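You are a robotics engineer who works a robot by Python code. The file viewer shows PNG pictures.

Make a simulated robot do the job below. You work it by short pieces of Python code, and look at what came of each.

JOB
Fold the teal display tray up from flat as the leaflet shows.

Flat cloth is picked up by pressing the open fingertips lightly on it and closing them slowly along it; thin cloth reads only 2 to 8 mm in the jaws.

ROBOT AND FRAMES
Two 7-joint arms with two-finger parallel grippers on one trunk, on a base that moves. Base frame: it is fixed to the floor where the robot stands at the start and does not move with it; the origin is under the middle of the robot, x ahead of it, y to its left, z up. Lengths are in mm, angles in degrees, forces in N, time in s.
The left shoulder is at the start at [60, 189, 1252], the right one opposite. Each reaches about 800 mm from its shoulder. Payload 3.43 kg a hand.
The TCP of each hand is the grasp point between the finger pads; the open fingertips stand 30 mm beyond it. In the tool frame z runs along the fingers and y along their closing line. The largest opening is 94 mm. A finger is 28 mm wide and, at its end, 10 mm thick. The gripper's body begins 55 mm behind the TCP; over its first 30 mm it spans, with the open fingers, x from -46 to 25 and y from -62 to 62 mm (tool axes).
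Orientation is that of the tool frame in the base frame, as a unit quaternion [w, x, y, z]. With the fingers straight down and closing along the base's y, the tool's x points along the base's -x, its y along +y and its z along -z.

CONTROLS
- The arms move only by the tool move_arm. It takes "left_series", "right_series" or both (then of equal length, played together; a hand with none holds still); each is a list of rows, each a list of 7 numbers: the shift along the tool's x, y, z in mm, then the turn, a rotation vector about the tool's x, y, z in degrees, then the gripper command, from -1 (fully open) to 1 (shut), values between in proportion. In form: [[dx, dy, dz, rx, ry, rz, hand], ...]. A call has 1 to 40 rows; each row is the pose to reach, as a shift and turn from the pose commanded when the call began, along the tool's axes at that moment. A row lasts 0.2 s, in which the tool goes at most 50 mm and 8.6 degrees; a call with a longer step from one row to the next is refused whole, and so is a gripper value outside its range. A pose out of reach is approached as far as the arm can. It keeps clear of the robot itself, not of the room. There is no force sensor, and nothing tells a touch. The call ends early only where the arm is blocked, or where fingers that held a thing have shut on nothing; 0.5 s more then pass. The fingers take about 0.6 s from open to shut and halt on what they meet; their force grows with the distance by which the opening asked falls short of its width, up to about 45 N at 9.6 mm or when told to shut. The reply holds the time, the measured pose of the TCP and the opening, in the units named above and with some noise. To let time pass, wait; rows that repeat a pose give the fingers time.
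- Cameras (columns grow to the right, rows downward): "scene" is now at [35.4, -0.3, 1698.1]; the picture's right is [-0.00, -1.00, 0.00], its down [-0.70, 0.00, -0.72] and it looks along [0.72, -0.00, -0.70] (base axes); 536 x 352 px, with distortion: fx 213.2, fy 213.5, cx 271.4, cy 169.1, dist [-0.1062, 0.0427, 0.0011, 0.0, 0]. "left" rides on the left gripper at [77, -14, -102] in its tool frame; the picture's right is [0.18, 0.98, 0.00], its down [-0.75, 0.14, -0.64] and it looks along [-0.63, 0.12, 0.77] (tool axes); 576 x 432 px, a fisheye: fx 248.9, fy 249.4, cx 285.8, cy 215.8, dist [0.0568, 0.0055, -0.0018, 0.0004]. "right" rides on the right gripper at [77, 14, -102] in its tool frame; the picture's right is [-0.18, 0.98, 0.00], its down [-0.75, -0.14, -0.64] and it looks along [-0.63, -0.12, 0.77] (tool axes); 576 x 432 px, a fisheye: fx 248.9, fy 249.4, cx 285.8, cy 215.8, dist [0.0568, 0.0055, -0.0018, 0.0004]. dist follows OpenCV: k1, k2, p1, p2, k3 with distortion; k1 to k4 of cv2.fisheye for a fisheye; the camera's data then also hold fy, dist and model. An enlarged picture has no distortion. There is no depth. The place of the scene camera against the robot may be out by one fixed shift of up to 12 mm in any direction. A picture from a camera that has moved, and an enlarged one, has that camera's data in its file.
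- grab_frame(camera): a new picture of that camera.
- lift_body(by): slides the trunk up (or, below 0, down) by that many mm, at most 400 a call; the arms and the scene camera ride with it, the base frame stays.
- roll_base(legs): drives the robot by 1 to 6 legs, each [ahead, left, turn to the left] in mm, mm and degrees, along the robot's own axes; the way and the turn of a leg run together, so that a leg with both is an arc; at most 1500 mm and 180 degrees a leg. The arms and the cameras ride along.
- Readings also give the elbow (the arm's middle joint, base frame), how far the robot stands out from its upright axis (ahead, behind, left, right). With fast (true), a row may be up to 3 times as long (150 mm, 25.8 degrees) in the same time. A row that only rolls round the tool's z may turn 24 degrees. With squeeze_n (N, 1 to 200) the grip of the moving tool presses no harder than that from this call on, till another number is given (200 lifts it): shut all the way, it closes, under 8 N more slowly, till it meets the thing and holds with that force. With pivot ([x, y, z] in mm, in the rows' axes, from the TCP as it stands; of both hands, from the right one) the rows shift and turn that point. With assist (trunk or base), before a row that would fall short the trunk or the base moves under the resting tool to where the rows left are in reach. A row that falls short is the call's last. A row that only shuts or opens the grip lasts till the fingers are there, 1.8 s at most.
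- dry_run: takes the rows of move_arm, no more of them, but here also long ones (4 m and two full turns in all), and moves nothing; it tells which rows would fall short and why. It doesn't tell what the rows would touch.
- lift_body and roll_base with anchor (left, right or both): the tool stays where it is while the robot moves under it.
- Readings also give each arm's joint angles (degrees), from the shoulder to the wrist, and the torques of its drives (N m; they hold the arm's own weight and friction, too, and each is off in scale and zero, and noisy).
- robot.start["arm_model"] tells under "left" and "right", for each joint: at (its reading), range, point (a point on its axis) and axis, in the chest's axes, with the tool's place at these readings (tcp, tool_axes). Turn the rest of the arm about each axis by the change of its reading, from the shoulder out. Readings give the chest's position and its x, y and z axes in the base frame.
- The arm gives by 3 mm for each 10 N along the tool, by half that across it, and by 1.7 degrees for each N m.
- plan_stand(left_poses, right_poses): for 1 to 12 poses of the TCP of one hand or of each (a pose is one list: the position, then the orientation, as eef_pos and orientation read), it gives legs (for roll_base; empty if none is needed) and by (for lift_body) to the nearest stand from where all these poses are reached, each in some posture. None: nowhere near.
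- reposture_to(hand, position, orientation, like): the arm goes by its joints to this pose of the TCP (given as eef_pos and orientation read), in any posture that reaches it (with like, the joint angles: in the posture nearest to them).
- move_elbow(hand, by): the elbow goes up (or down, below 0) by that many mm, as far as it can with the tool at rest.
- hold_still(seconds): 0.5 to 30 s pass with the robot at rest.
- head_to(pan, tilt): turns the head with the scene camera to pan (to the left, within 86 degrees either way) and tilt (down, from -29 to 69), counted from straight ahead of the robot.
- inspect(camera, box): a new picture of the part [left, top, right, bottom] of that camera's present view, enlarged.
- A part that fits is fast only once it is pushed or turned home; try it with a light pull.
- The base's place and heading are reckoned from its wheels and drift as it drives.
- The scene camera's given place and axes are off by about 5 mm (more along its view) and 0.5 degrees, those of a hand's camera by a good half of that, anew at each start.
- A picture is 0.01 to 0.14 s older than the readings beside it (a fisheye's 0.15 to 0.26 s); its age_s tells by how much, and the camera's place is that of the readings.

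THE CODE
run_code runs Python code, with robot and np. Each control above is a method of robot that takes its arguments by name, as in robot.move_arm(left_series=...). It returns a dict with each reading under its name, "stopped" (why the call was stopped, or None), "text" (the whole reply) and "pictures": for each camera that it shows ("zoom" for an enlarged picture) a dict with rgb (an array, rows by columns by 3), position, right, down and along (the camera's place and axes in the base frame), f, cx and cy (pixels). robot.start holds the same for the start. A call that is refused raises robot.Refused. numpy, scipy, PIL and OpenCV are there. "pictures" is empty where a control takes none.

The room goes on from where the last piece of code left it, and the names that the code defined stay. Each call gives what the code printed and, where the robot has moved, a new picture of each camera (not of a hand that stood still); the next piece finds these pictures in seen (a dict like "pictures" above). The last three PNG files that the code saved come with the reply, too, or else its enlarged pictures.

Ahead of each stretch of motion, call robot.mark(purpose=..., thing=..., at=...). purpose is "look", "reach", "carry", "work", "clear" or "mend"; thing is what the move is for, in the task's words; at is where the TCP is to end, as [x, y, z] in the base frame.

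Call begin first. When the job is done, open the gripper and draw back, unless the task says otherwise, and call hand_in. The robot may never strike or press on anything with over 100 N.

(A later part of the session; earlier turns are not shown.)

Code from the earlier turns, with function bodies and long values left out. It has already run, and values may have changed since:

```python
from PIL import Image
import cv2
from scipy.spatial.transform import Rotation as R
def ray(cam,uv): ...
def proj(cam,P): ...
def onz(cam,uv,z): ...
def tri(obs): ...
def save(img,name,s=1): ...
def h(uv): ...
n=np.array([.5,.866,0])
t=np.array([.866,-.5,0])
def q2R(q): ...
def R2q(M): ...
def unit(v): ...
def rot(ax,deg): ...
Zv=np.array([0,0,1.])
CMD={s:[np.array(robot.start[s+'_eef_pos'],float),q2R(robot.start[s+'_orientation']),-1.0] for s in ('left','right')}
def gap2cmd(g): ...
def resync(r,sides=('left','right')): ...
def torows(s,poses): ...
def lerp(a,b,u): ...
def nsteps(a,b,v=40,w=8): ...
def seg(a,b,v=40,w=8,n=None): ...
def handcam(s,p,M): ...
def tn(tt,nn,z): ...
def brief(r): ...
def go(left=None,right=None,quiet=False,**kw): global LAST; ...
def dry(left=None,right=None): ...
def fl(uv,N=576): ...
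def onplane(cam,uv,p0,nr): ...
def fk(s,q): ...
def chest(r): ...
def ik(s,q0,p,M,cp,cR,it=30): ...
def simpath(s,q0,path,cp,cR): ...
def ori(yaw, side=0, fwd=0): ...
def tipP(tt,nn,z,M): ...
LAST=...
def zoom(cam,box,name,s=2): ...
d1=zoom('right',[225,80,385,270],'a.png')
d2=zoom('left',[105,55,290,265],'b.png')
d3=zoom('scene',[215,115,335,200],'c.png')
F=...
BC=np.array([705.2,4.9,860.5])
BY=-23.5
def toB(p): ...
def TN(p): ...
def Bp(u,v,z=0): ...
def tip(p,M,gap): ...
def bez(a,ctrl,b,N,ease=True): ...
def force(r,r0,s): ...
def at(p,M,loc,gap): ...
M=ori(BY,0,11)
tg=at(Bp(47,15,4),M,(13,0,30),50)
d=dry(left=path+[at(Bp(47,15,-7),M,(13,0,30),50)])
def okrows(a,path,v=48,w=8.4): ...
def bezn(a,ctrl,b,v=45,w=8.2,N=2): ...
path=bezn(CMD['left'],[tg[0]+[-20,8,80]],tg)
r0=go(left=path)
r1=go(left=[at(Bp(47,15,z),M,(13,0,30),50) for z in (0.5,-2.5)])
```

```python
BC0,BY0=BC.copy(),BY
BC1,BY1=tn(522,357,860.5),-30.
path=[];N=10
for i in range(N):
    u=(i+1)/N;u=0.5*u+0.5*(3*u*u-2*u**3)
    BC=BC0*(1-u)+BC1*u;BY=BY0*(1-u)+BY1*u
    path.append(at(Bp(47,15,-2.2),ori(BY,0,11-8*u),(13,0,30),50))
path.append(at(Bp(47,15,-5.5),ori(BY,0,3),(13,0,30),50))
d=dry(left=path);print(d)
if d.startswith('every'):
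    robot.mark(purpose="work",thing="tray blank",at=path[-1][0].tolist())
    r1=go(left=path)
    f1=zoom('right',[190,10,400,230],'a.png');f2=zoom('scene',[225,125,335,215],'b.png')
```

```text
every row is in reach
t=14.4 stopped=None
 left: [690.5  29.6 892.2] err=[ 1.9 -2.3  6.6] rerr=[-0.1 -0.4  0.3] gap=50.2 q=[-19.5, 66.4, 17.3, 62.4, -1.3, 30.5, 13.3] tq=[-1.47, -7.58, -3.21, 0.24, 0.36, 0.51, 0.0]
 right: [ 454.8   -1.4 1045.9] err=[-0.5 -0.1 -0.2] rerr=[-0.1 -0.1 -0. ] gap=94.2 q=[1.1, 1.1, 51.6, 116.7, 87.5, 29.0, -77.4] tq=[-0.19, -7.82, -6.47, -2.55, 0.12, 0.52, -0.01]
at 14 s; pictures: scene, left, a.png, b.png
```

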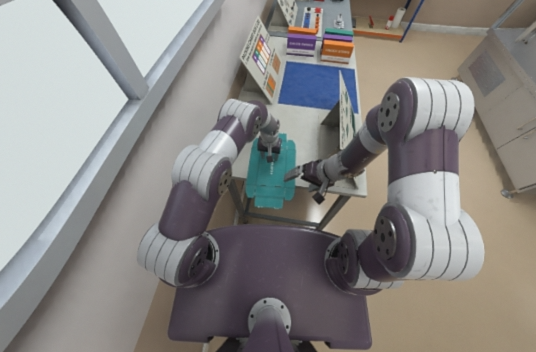

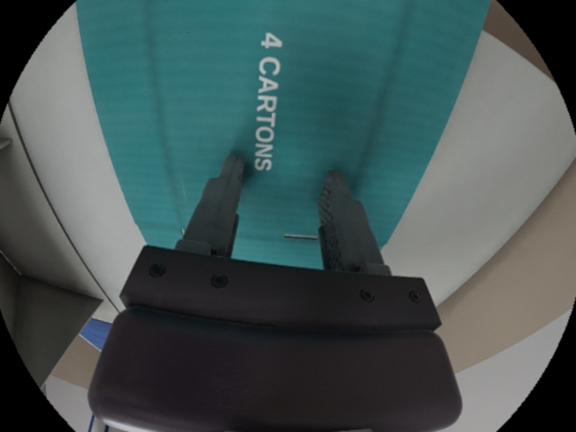

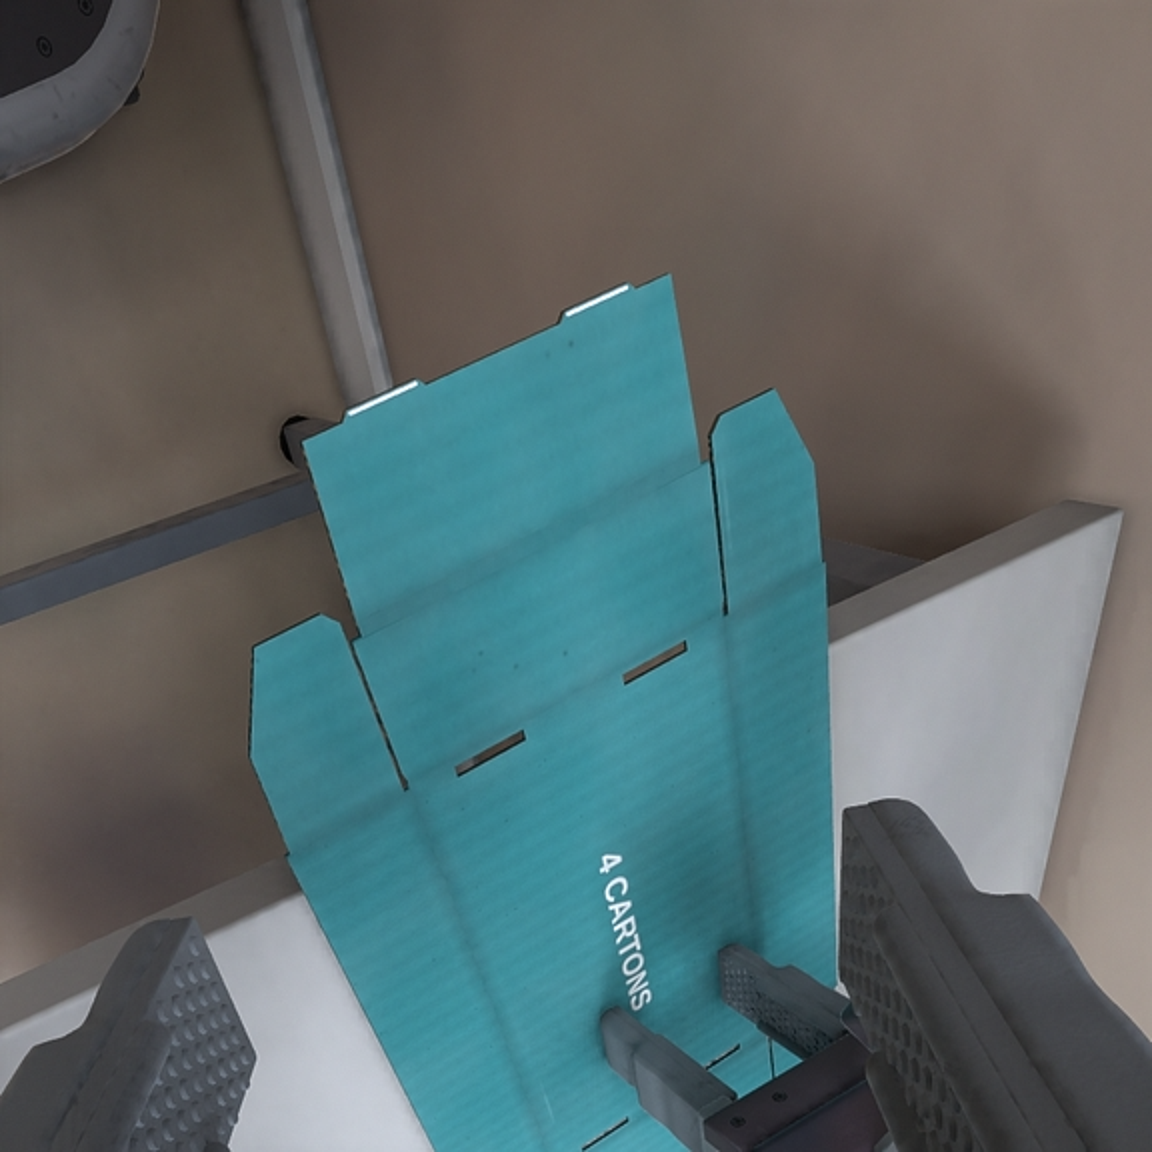

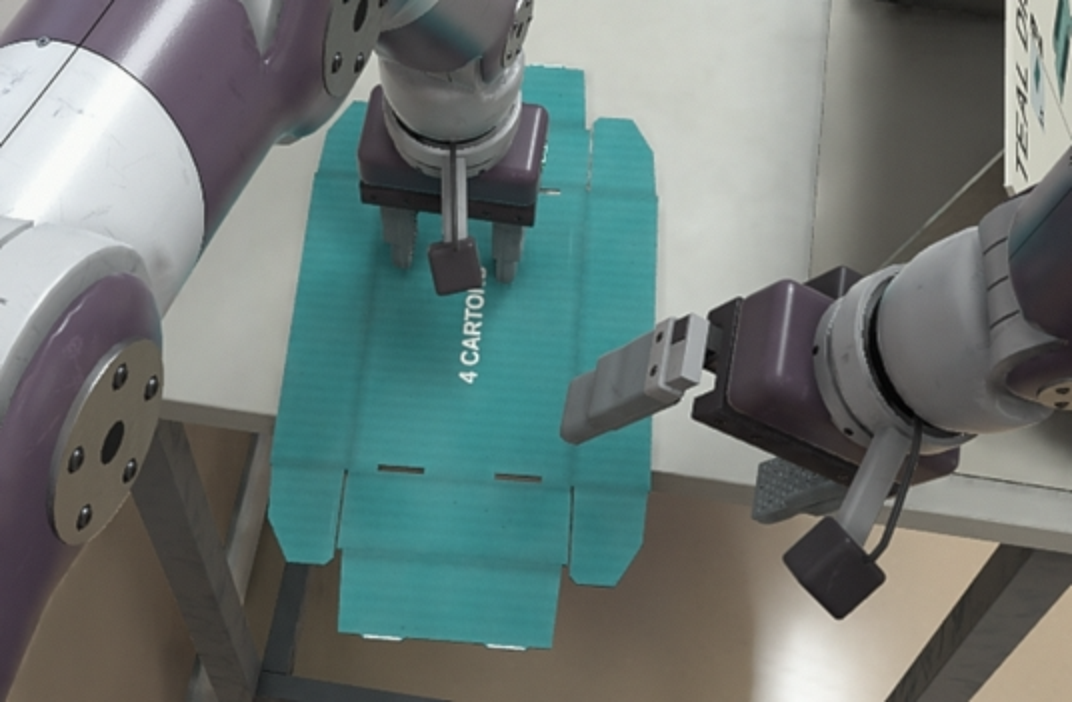

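```python
MOD={'tipR':(-192.3,-55.8),'tipL':(-192.3,55.8),'nR':(-98.8,-62.6),'nL':(-98.8,62.6),'nRw':(-98.8,-105),'nLw':(-98.8,105),'otR':(-145.2,-61.7),'otL':(-145.2,61.7),'earR':(-155.2,-88),'earL':(-155.2,88),'fL':(98.8,62.6),'fR':(98.8,-62.6),'fLw':(98.8,105),'fRw':(98.8,-105)}
def fit2(A,B):
    A=np.array(A,float);B=np.array(B,float);a=A-A.mean(0);b=B-B.mean(0)
    th=np.arctan2((a[:,0]*b[:,1]-a[:,1]*b[:,0]).sum(),(a*b).sum());Rm=rot(Zv,np.degrees(th))[:2,:2]
    c=B.mean(0)-Rm@A.mean(0);return np.array([c[0],c[1],ZB]),np.degrees(th),np.abs(A@Rm.T+c-B).max()
ZB=861.
def fitblank(cam,obs,off=(0,0,0)):
    c,y,e=fit2([MOD[k] for k in obs],[(onz(cam,h(v),ZB)-off)[:2] for v in obs.values()]);print(TN(c),round(y,2),round(e,1));return c,y
fitblank(d1,{k:F[k][0] for k in MOD if F[k][0]});fitblank(d2,{k:F[k][1] for k in MOD if F[k][1]});fitblank(d3,{k:F[k][2] for k in MOD if F[k][2]},(13.6,0,0))
fitblank(f1,{'tipR':(304,442),'tipL':(670,275),'nR':(407,791),'nL':(726,616),'nRw':(287,856),'nLw':(825,561),'earR':(254,648),'earL':(776,390)})
fitblank(f2,{'tipR':(552,648),'tipL':(338,631),'nR':(572,485),'nL':(347,470),'fR':(590,190),'fLw':(315,173),'earR':(614,586),'earL':(287,562)},(13.6,0,0))
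print(TN(onz(f1,h((302,893)),859.5)),TN(onz(f1,h((830,644)),859.5)),TN(onz(f2,h((652,469)),859.5)-[13.6,0,0]),TN(onz(f2,h((277,414)),859.5)-[13.6,0,0]))
```

```text
[606.4 357.  861. ] -23.46 1.5
[609.7 356.7 861. ] -23.51 1.4
[608.1 357.5 861. ] -23.29 1.3
[545.  353.3 861. ] -25.09 0.6
[543.2 353.9 861. ] -24.84 1.1
[469.6 240.5 859.5] [467.6 455.2 859.5] [468.5 241.2 859.5] [466.8 453.  859.5]
at 14 s; pictures: none, as the robot has not moved
```

```python
p0,M0,g0=CMD['left']
path=[[p0-t*d_+Zv*dz,M0,g0] for d_,dz in ((3,3),(10,3),(18,3),(23,3),(22,1))]
robot.mark(purpose="work",thing="tray blank",at=path[-1][0].tolist())
r1=go(left=path)
f1=zoom('right',[190,10,400,230],'a.png');f2=zoom('scene',[225,125,335,215],'b.png')
```

```text
t=15.7 stopped=None
 left: [671.   41.6 893.2] err=[ 1.4 -1.3  6.6] rerr=[-0.3 -0.4  0.2] gap=49.9 q=[-20.1, 61.9, 20.7, 68.2, -1.6, 25.8, 14.0] tq=[-1.66, -8.63, -3.86, 0.12, 0.37, 0.63, 0.01]
 right: [ 455.    -1.6 1045.9] err=[-0.3 -0.3 -0.2] rerr=[-0.  -0.   0.1] gap=94.2 q=[1.1, 1.1, 51.5, 116.8, 87.4, 29.0, -77.4] tq=[-0.42, -7.65, -6.5, -2.55, 0.12, 0.54, -0.02]
at 16 s; pictures: scene, left, a.png, b.png
```

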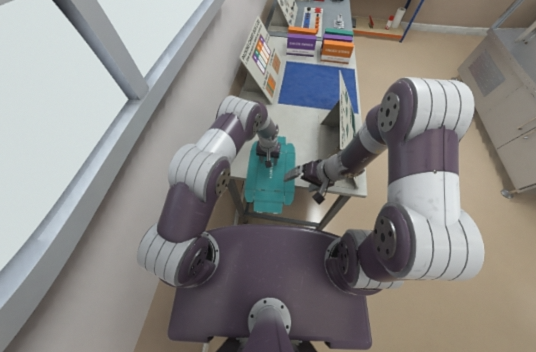

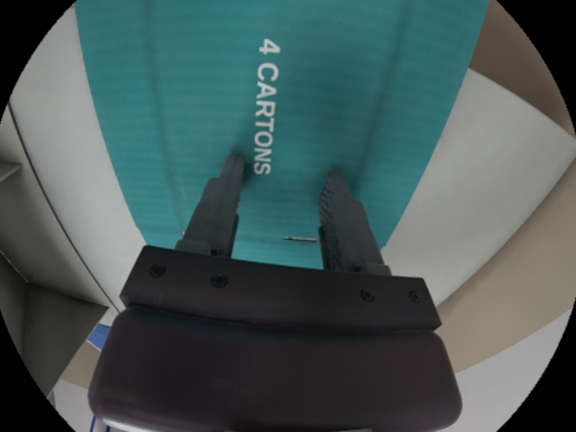

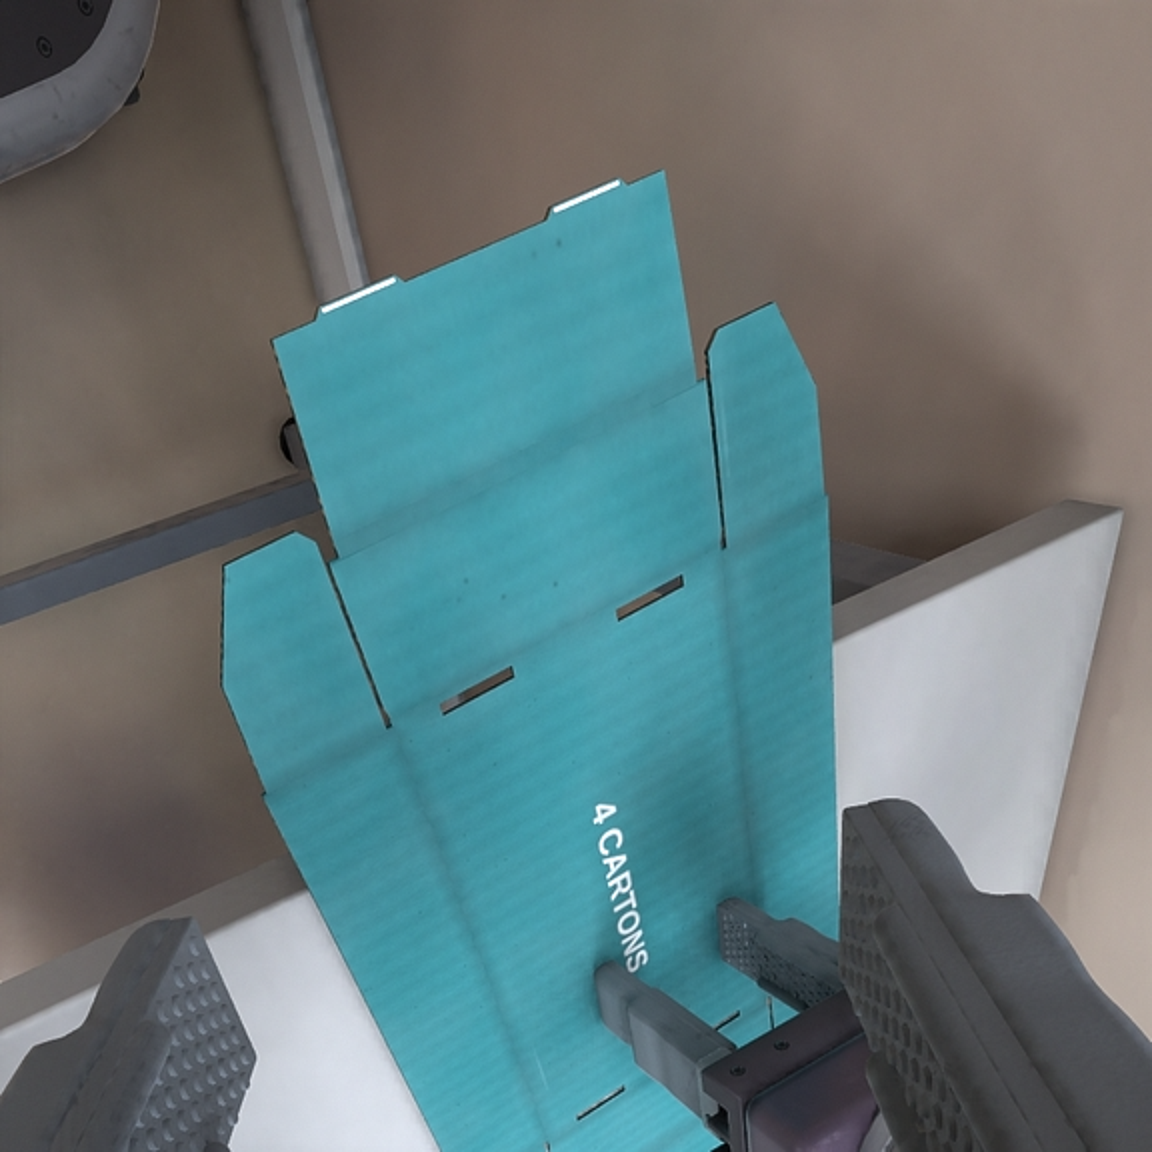

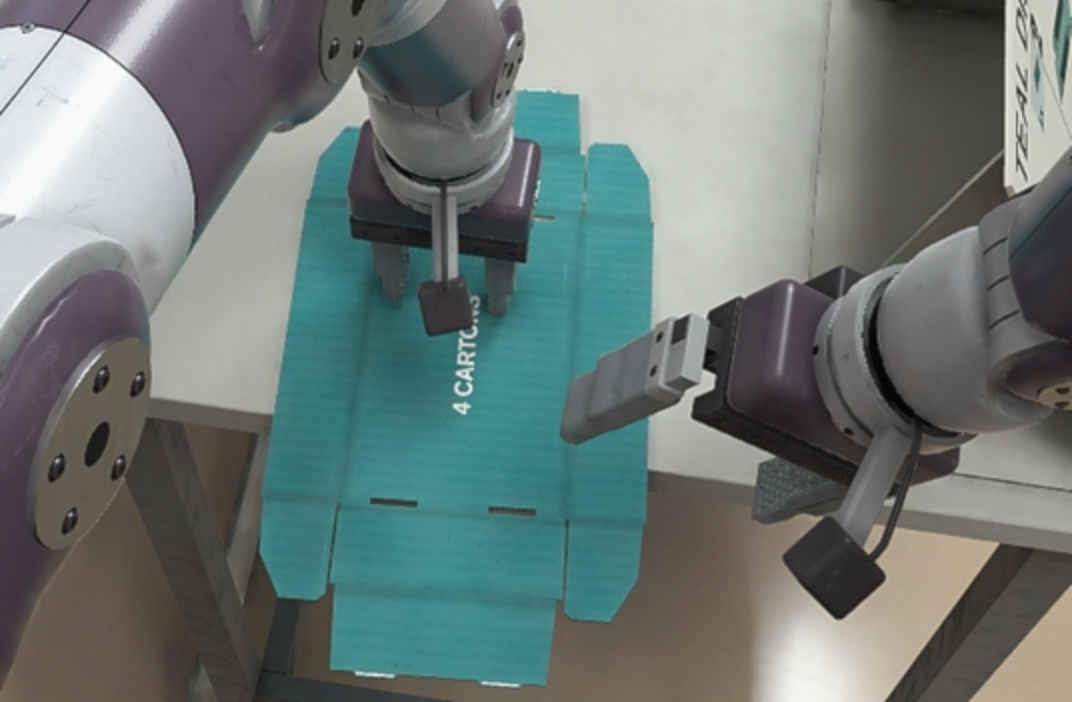

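```python
c1_,y1_=fitblank(f1,{'tipR':(273,340),'tipL':(664,171),'nR':(390,728),'nL':(724,549),'nRw':(264,796),'nLw':(828,494),'earR':(225,567),'earL':(775,303)})
c2_,y2_=fitblank(f2,{'tipR':(545,686),'tipL':(330,668),'nR':(566,519),'nL':(339,504),'fR':(584,217),'fLw':(308,199),'earR':(609,622),'earL':(278,598)},(13.6,0,0))
BC=(c1_+c2_)/2+t*1;BY=(y1_+y2_)/2
from scipy.spatial import cKDTree
def boxpts(lo,hi,st=5):
    g=[np.linspace(a,b,max(2,int(abs(b-a)/st)+1)) for a,b in zip(lo,hi)]
    P=np.stack(np.meshgrid(*g),-1).reshape(-1,3)
    m=np.zeros(len(P),bool)
    for i in range(3): m|=(P[:,i]==g[i][0])|(P[:,i]==g[i][-1])
    return P[m]
def handpts(s,pose):
    p,M,g=pose;gp=(1-g)*47/2;sg=-1 if s=='left' else 1
    L=[boxpts((-22,-50,-75),(22,50,-55)),boxpts((-25,-51,-108),(25,51,-75)),boxpts((-46,-20,-108),(-25,20,-62)),boxpts((66,sg*16-16,-132),(106,sg*16+16,-90)),boxpts((30,sg*8-8,-128),(70,sg*8+8,-112))]
    for k in (1,-1):
        L+=[boxpts((-14,k*gp,5),(14,k*(gp+10),30),3),boxpts((-15,k*gp,-62),(15,k*(gp+15),5),4)]
    an=np.linspace(0,2*np.pi,30)
    for z in np.arange(-245,-108,8): L.append(np.stack([39*np.cos(an),39*np.sin(an),an*0+z],1))
    return np.vstack(L)@M.T+p
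LEAF=np.array([tn(a_,-30+152*u,860+270*u) for a_ in np.arange(492,930,8) for u in np.linspace(0,1,40)]+[tn(a_,nn,860+zz) for a_ in (580,833) for nn in np.arange(0,156,6) for zz in np.arange(0,200,6) if zz<=(155-nn)*2.8])
LT=cKDTree(LEAF)
def clearance(s,path,other=None):
    o='left' if s=='right' else 'right';out=[]
    cp,cR=chest(LAST);q,w,sim=simpath(s,LAST[s+'_joint angles'],path,cp,cR)
    for i,x in enumerate(path):
        P=handpts(s,x);O=handpts(o,other[min(i,len(other)-1)] if other else CMD[o])
        dtab=np.hypot(np.maximum(467-P@t,0),np.maximum(P[:,2]-859.5,0)).min()
        out.append([cKDTree(O).query(P)[0].min(),LT.query(P)[0].min(),dtab,622-(P@n).max()])
    out=np.array(out);print(s,'min clear hand/leaf/table/wall',out.min(0),out.argmin(0),'q_end',q,'ikerr',round(w,1));return out
def wallpose(sg,u,s_,z,gap,side=33,fwd=8):
    # outer pad's tip edge at s_ outside the crease and z above it
    return at(Bp(u,sg*(61.5+s_),z),ori(BY,sg*side,fwd),(0,sg*gap/2,30),gap)
def wallarc(sg,u,phis,gaps,r=31,side=33):
    return [wallpose(sg,u,r*np.cos(np.radians(f)),r*np.sin(np.radians(f)),g,side) for f,g in zip(phis,gaps)]
U=-90
print(TN(Bp(U,-95)),TN(Bp(-98.8,-105)))
pre=wallpose(-1,U,52,-10,94);st=wallpose(-1,U,33,-24,94)
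appR=bezn(CMD['right'],[pre[0]+np.array([0,0,60])-n*25],pre)+[wallpose(-1,U,42,-21,94),st]
foldR=[wallpose(-1,U,31,z,94) for z in (-19,-13,-6)]+wallarc(-1,U,np.arange(0,121,12),[94,90,84,76,66,56,46,38,32,30,30])
print(clearance('right',appR+foldR).T);print(dry(right=appR+foldR),len(appR))
```

```text
[524.7 353.6 861. ] -24.88 0.6
[522.6 354.1 861. ] -24.83 1.0
[443.5 251.2 861. ] [435.7 240.4 861. ]
right min clear hand/leaf/table/wall [ 22.7  36.4   7.1 281.3] [11  3  4  7] q_end [ -9.9  24.9  68.3  80.7 108.2  31.5 -91.7] ikerr 0.2
[[ 54.6  44.7  38.8  41.6  45.8  43.6  37.9  33.5  30.1  26.3  23.   22.7
   23.7  25.9  29.5  33.1  36.7  38.6  39.2  36.7  32.2]
 [ 62.1  48.6  39.3  36.4  37.1  42.4  47.7  47.6  45.9  44.2  43.   41.6
   40.8  40.3  40.2  40.5  41.   42.2  44.1  47.3  51.2]
 [115.7  77.2  39.2  10.4   7.1   8.    8.8   9.    9.    9.    9.   10.
   13.8  18.6  23.   26.7  29.3  30.8  31.   30.   27.9]
 [329.2 325.1 318.1 309.3 302.2 292.2 283.3 281.3 281.3 281.3 281.3 283.9
  286.9 290.4 294.4 297.6 300.  300.4 298.9 294.3 288.4]]
every row is in reach 7
at 16 s; pictures: scene
```

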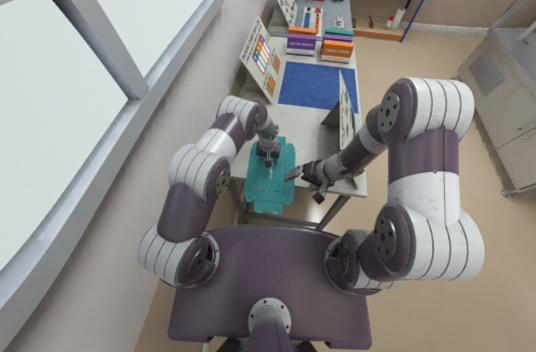

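```python
pre=wallpose(-1,U-5,52,-10,94)
appR=bezn(CMD['right'],[pre[0]+np.array([0,0,60])-n*22-t*10],pre)+[wallpose(-1,U-2,42,-21,94),st]
robot.mark(purpose="reach",thing="right long wall",at=st[0].tolist())
r0=go(right=appR)
g1=zoom('right',[150,40,420,270],'a.png');g2=zoom('scene',[235,140,335,215],'b.png')
```

```text
t=17.4 stopped=None
 left: [671.   41.6 893.1] err=[ 1.4 -1.3  6.5] rerr=[-0.2 -0.   0.2] gap=49.9 q=[-20.1, 61.9, 20.7, 68.2, -1.5, 26.0, 14.0] tq=[-1.15, -8.82, -3.69, 0.06, 0.2, 0.45, 0.04]
 right: [514.3  17.9 889.4] err=[-1.6 -1.2  1.9] rerr=[-0.   0.1 -0.1] gap=94.2 q=[-5.3, 29.6, 72.5, 73.8, 106.7, 32.3, -95.1] tq=[0.57, -12.24, -6.18, -1.72, 0.12, 0.69, -0.1]
at 17 s; pictures: scene, right, a.png, b.png
```

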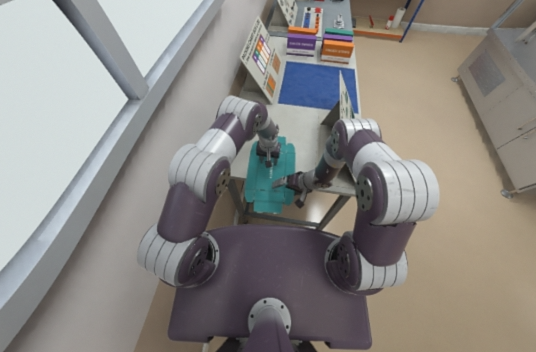

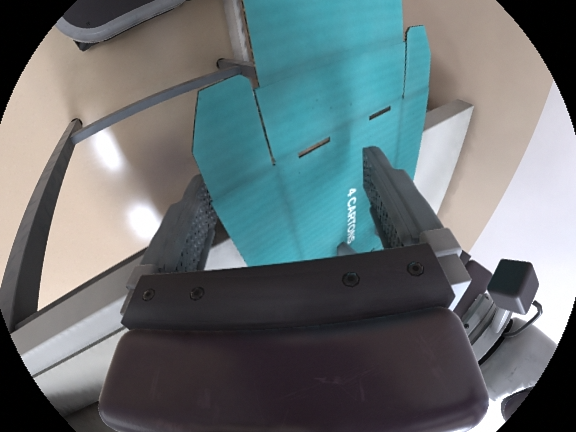

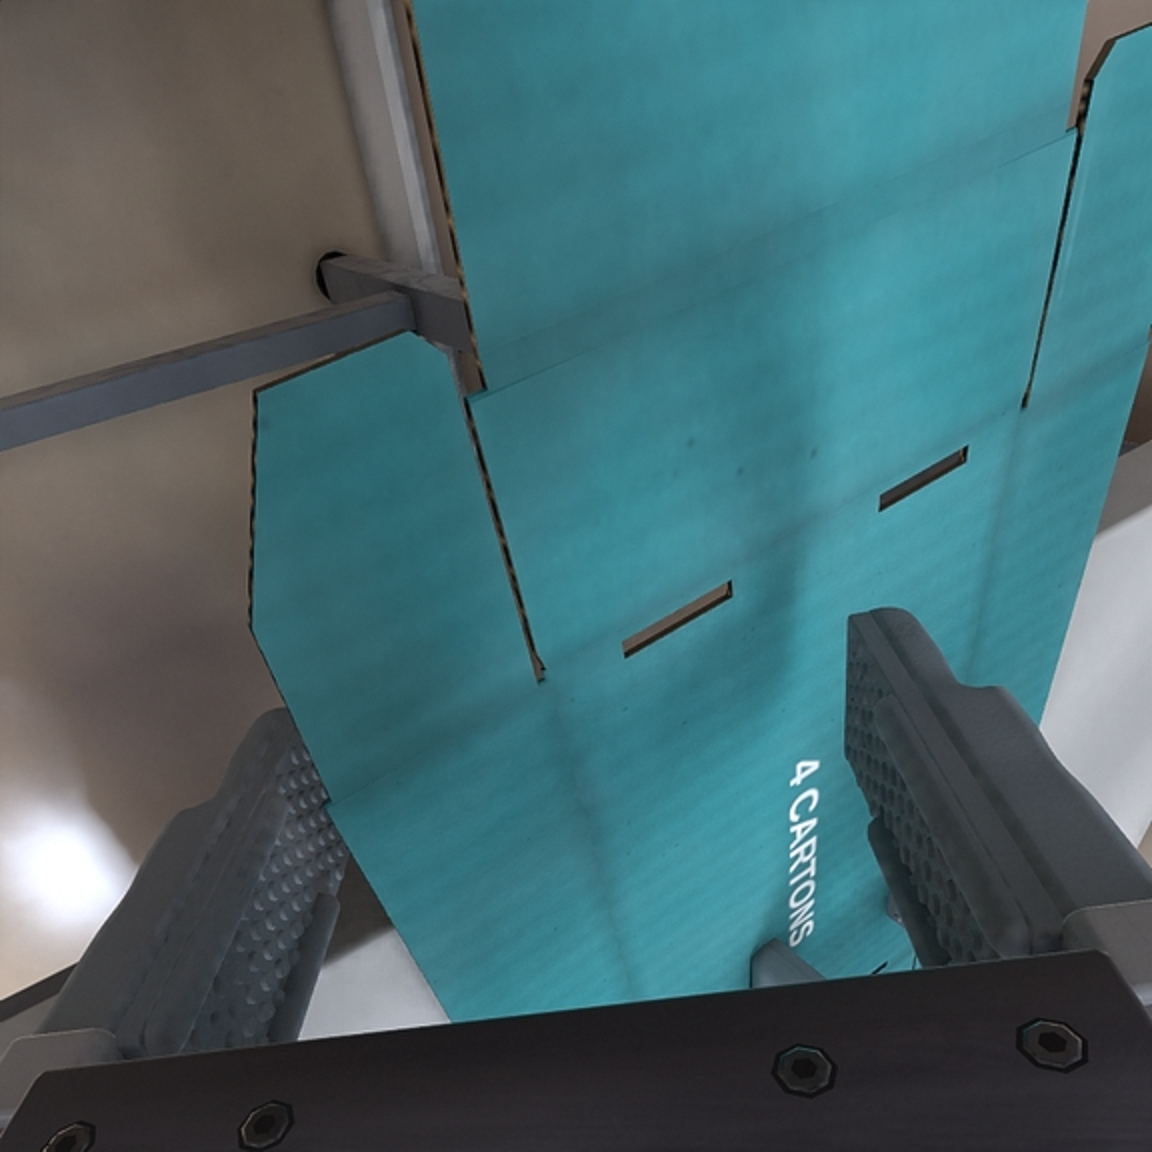

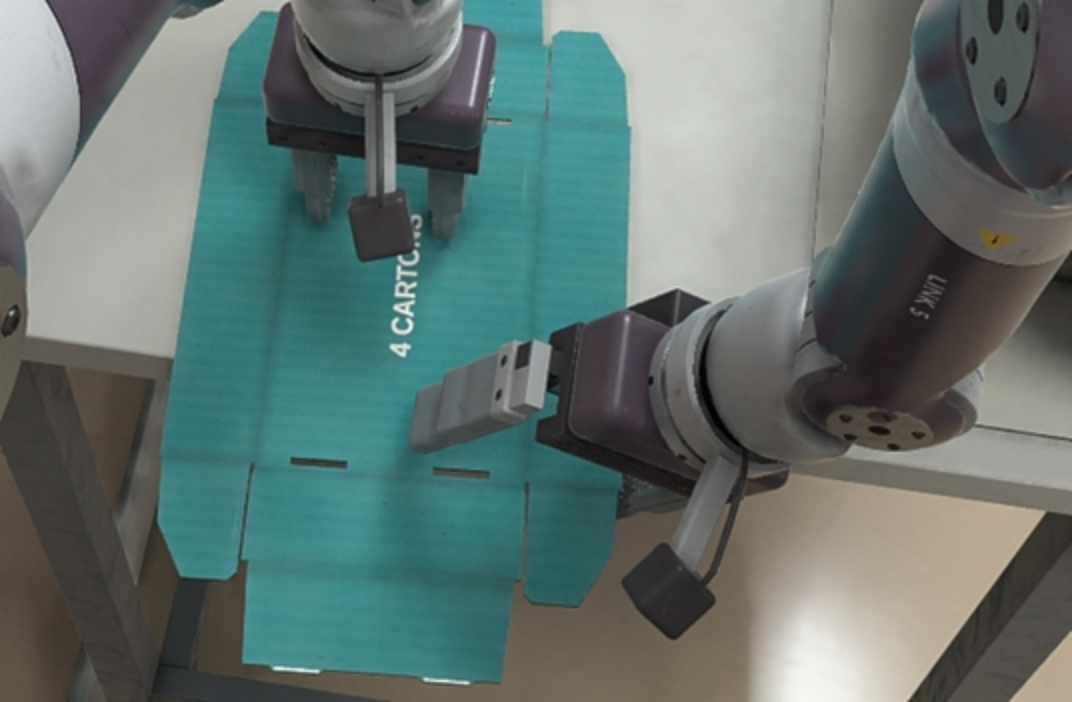

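```python
p=onz(g1,h((327,803)),ZB);print(toB(p),q2R(r0['right_orientation']).T@(p-np.array(r0['right_eef_pos'])))
foldR=[wallpose(-1,U+du,31,z,94) for z,du in ((-19,1),(-13,2),(-6,2))]+wallarc(-1,U+2,np.arange(0,97,12),[94,90,84,76,66,56,46,38,32])
robot.mark(purpose="work",thing="right long wall",at=foldR[-1][0].tolist())
r1=go(right=foldR);print(force(r1,r0,'left'))
g1=zoom('right',[150,40,420,270],'a.png');g2=zoom('scene',[235,140,335,215],'b.png');g3=zoom('left',[60,0,400,270],'c.png')
```

```text
[-101.1 -104.5    0. ] [  6.7 -41.9   5.8]
t=20.2 stopped=None
 left: [670.5  42.3 892.5] err=[ 0.9 -0.6  5.9] rerr=[-0.  -0.1 -0. ] gap=49.9 q=[-20.0, 62.3, 20.6, 67.9, -1.6, 26.1, 13.6] tq=[-2.51, -9.5, -4.5, -0.67, 0.62, 0.08, 0.25]
 right: [520.6  25.7 927.6] err=[-1.4 -1.8  2.1] rerr=[-0.5  0.2 -0.1] gap=32.6 q=[-7.4, 23.7, 68.5, 81.6, 105.6, 31.3, -91.6] tq=[-1.57, -11.15, -7.31, -2.13, -0.01, 1.03, 0.05]
[ 1.5  3.9 -0.3]
at 20 s; pictures: scene, right, a.png, b.png, c.png
```

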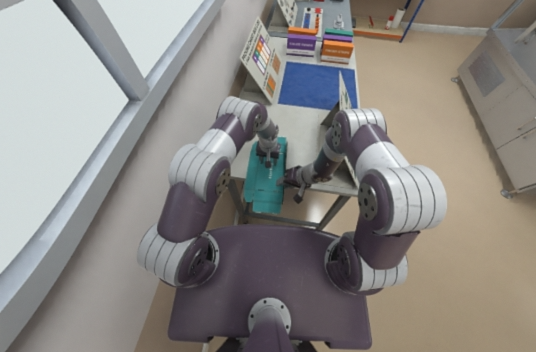

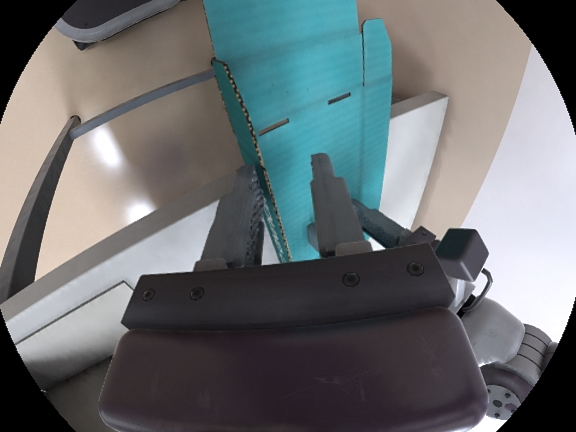

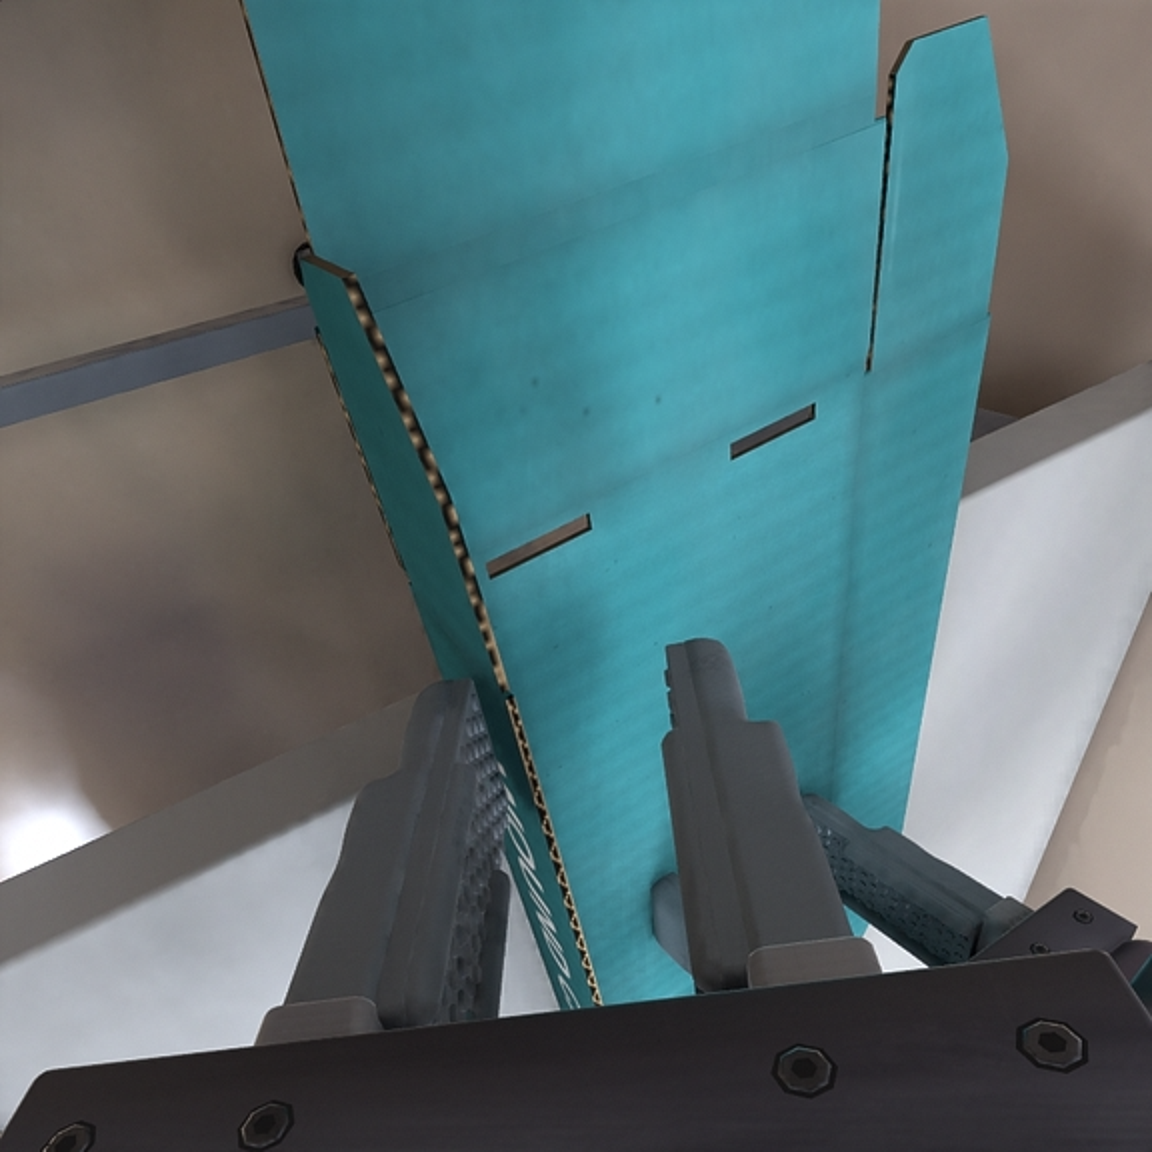

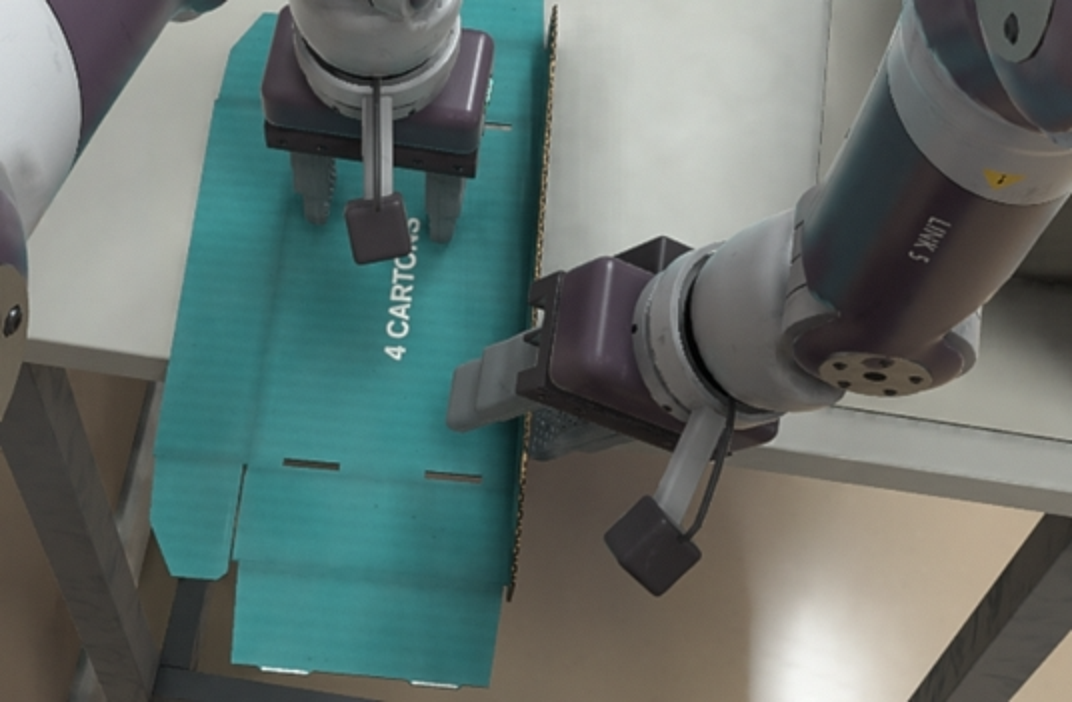

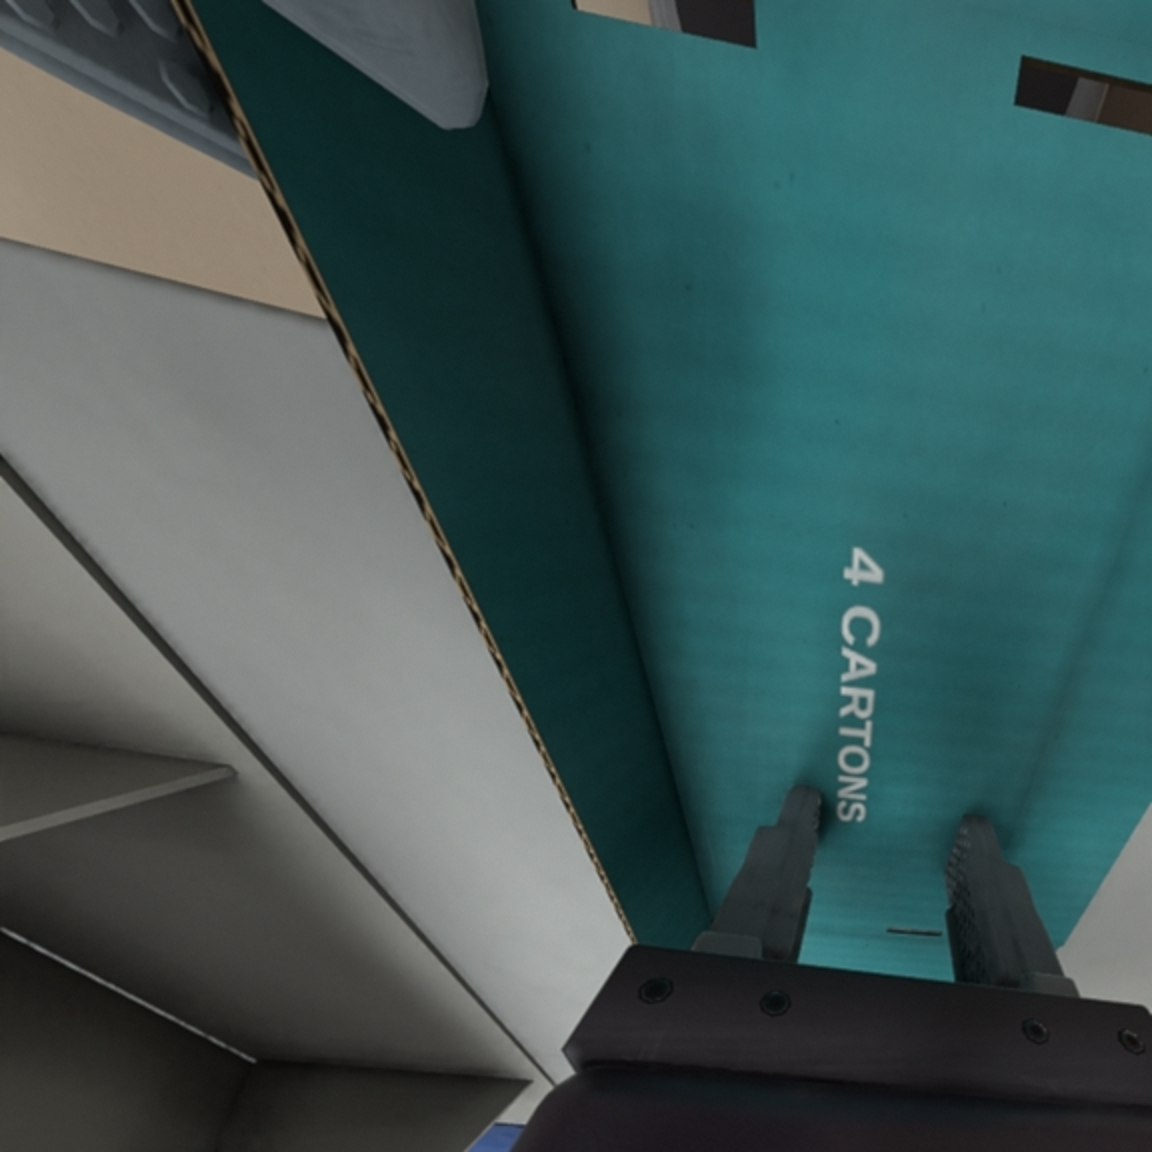

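```python
gp=dict(g1);gp.update({k:r0['pictures']['right'][k] for k in ('position','right','down','along')})
for k,uv in {'nR':(541,683),'nRa':(537,684),'nRb':(546,680),'nRw':(327,803),'earroot':(338,800),'e1':(252,627),'e2':(258,393),'e3':(413,333),'e4':(450,352),'ot':(469,400),'strip0':(486,394),'strip1':(477,362),'s1':(622,641),'s2':(731,580),'s3':(733,597),'s4':(625,659),'l1':(879,496),'l2':(968,445),'l3':(968,461),'l4':(879,512),'nL':(1025,409),'otL':(1076,129),'crR':(600,900),'crL':(990,570)}.items():
    print(k,toB(onz(gp,h(uv),ZB)))
```

```text
Traceback (most recent call last):
  File "code27", line 2, in <module>
    gp=dict(g1);gp.update({k:r0['pictures']['right'][k] for k in ('position','right','down','along')})
                             ~~~~~~~~~~~~~~^^^^^^^^^
KeyError: 'right'
at 20 s; pictures: none, as the robot has not moved
```

```python
Ma=q2R(r0['right_orientation']);Mb=q2R(r1['right_orientation'])
gp=dict(g1);gp['position']=np.array(r0['right_eef_pos'])+Ma@Mb.T@(g1['position']-np.array(r1['right_eef_pos']))
for k in ('right','down','along'): gp[k]=Ma@Mb.T@g1[k]
print(Mb.T@(g1['position']-np.array(r1['right_eef_pos'])))
for k,uv in {'nR':(541,683),'nRa':(537,684),'nRb':(546,680),'nRw':(327,803),'earroot':(338,800),'e1':(252,627),'e2':(258,393),'e3':(413,333),'e4':(450,352),'ot':(469,400),'strip0':(486,394),'strip1':(477,362),'s1':(622,641),'s2':(731,580),'s3':(733,597),'s4':(625,659),'l1':(879,496),'l2':(968,445),'l3':(968,461),'l4':(879,512),'nL':(1025,409),'otL':(1076,129),'crR':(600,900),'crL':(990,570)}.items():
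    print(k,toB(onz(gp,h(uv),ZB)))
```

```text
[ 75.   12.8 -99.7]
nR [-99.2 -62.5   0. ]
nRa [-99.5 -63.3   0. ]
nRb [-99.2 -61.5   0. ]
nRw [ -99.6 -103.9    0. ]
earroot [ -99.  -102.2    0. ]
e1 [-130.7 -100.8    0. ]
e2 [-155.2  -87.3    0. ]
e3 [-154.8  -66.7    0. ]
e4 [-151.4  -62.6    0. ]
ot [-145.3  -61.8    0. ]
strip0 [-145.1  -59.2    0. ]
strip1 [-149.1  -59.3    0. ]
s1 [-98.4 -45.1   0. ]
s2 [-98.1 -19.4   0. ]
s3 [-94.4 -19.2   0. ]
s4 [-94.5 -45.1   0. ]
l1 [-98.   19.5   0. ]
l2 [-98.   45.5   0. ]
l3 [-94.3  46.3   0. ]
l4 [-94.5  19.9   0. ]
nL [-98.8  63.1   0. ]
otL [-145.2   61.7    0. ]
crR [-38.1 -62.6   0. ]
crL [-61.4  61.8   0. ]
at 20 s; pictures: none, as the robot has not moved
```

```python
from scipy.optimize import least_squares
HB,HA,HE,HO,HS,HI=62.,100.4,98.8,44.8,4.1,43.0
ANG={'wR':90.,'wL':0.,'enR':0.,'enL':0.,'efR':0.,'efL':0.,'on':0.,'of':0.,'in':0.,'if':0.}
def model(A,c=None,y=None):
    c=BC if c is None else c;y=BY if y is None else y
    P={};polys=[]
    for sn,sg in (('R',-1),('L',1)):
        a_=np.radians(A['w'+sn]);w=np.array([0,sg*np.cos(a_),np.sin(a_)]);nin=np.array([0,-sg*np.sin(a_),np.cos(a_)])
        for en,eg in (('n',-1),('f',1)):
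            o=np.array([eg*HE,sg*HB,-.8]);e_=np.radians(A['e'+en+sn]);d_=np.array([eg,0,0])*np.cos(e_)+nin*np.sin(e_)
            k=en+sn;P[k]=o+[0,sg*.5,.8];P[k+'w']=o+w*42.7
            for nm,(x_,y_) in {'e0':(0,40.3),'e1':(31.7,39.4),'e2':(56.3,25.8),'e3':(56.3,4.9),'e4':(52.5,.9)}.items(): P[k+nm]=o+d_*x_+w*y_
            polys.append([k,k+'e0',k+'e1',k+'e2',k+'e3',k+'e4'])
            for nm,(x_,y_) in {'s1':(98.2,45.4),'s2':(98.2,19.5),'s3':(94.4,19.5),'s4':(94.4,45.4)}.items(): P[k+nm]=np.array([eg*x_,sg*y_,0])
            polys.append([k+'s1',k+'s2',k+'s3',k+'s4'])
            dr=lambda a: np.array([eg*np.cos(np.radians(a)),0,np.sin(np.radians(a))])
            o0=np.array([eg*HA,0,-.8]);o1=o0+dr(A['o'+en])*HO;o2=o1+dr(A['o'+en]+A['i'+en]/2)*HS;di=dr(A['o'+en]+A['i'+en]);o3=o2+di*HI
            V=np.array([0,sg,0])
            P[k+'o0']=o0+V*61.7;P[k+'o1']=o1+V*61.7;P[k+'i0']=o1+V*59.2;P[k+'i1']=o2+V*59.2;P[k+'i2']=o3+V*55.8
            P[k+'t0']=o3+V*44.5;P[k+'t1']=o3+di*2.3+V*43;P[k+'t2']=o3+di*2.3+V*22;P[k+'t3']=o3+V*20.5
            polys.append([k+'t0',k+'t1',k+'t2',k+'t3'])
        polys.append(['n'+sn,'n'+sn+'w','f'+sn+'w','f'+sn])
    for en in 'nf':
        polys+=[[en+'Ro0',en+'Ro1',en+'Lo1',en+'Lo0'],[en+'Ri1',en+'Ri2',en+'Li2',en+'Li1']]
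    Rm=rot(Zv,y)
    return {k:c+Rm@v for k,v in P.items()},polys
SOFF=np.array([13.,0.5,0])
def cfix(cam):
    if abs(cam['position'][2]-1690)<120:
        cam=dict(cam);cam['position']=cam['position']-SOFF
    return cam
def overlay(cam,name,A=None):
    P,polys=model(A or ANG);im=cv2.resize(cam['rgb'],None,fx=2,fy=2,interpolation=cv2.INTER_CUBIC);c=cfix(cam)
    for pl in polys:
        W=np.array([P[k] for k in pl])
        if ((W-c['position'])@c['along']).min()<5: continue
        cv2.polylines(im,[np.round((proj(c,W)*2+.5)*8).astype(np.int32)],True,(255,40,40),1,cv2.LINE_AA,3)
    Image.fromarray(im).save(name)
def fit(obs,free,pose=True,apply=True,z=False):
    global BC,BY
    def un(x):
        A=dict(ANG);A.update(zip(free,x[4:]));return A,BC+np.array([x[0],x[1],x[3]]),BY+x[2]
    def res(x):
        P,_=model(*un(x));out=[]
        for cam,o in obs:
            for k,uv in o.items():
                o_,d_=ray(cfix(cam),h(uv));e=P[k]-o_;out+=list(e-d_*(e@d_))
        return np.r_[out,x[:3]*(0.01 if pose else 100),x[3]*(0.05 if z else 100)]
    sol=least_squares(res,np.r_[0,0,0,0,[ANG[k] for k in free]]);A,c,y=un(sol.x)
    print('centre',TN(c),'yaw',round(y,2),{k:round(A[k],1) for k in free},'res',np.linalg.norm(sol.fun[:-4].reshape(-1,3),axis=1))
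    if apply: ANG.update(A);BC=c;BY=y
o1={'nRs2':(588,513),'nRs3':(592,528),'nRs4':(491,579),'nLs2':(731,445),'nLs1':(815,403),'nLs4':(816,417),'nLs3':(732,460),'nL':(869,373),'nLw':(991,313),'nLe2':(987,17),'nLo1':(884,119),'nRw':(511,699),'nRe2':(350,277)}
o2={'nLs4':(284,458),'nLs3':(340,462),'nRs3':(426,470),'nRs4':(482,474),'nL':(245,464),'nLi2':(231,662),'nRi2':(489,686),'fLw':(216,100),'fRe2':(555,7),'nRe2':(513,585)}
fit([(g2,o2)],['wR'],apply=False);fit([(g1,o1)],['wR','enR'],z=True,apply=False);fit([(g1,o1)],['wR','enR'])
overlay(g1,'a.png');overlay(g3,'b.png')
print(toB(np.array(r1['right_eef_pos'])+Mb@np.array([0,-16.3,30])),toB(CMD['right'][0]+Mb@np.array([0,-16.3,30])))
```

```text
centre [522.9 355.5 861. ] yaw -25.73 {'wR': np.float64(89.5)} res [0.3 0.2 0.2 0.5 0.5 0.1 0.1 0.5 0.4 0.4]
centre [523.1 355.9 861.2] yaw -25.7 {'wR': np.float64(86.8), 'enR': np.float64(0.8)} res [0.3 0.5 0.5 0.2 0.5 0.5 0.2 0.4 0.4 0.6 0.2 1.  0.1]
centre [523.1 356.  861. ] yaw -25.69 {'wR': np.float64(86.7), 'enR': np.float64(0.8)} res [0.4 0.5 0.5 0.3 0.5 0.4 0.2 0.3 0.4 0.6 0.2 1.  0. ]
[-86.3 -64.6  32.8] [-85.8 -62.3  30.6]
at 20 s; pictures: a.png, b.png
```

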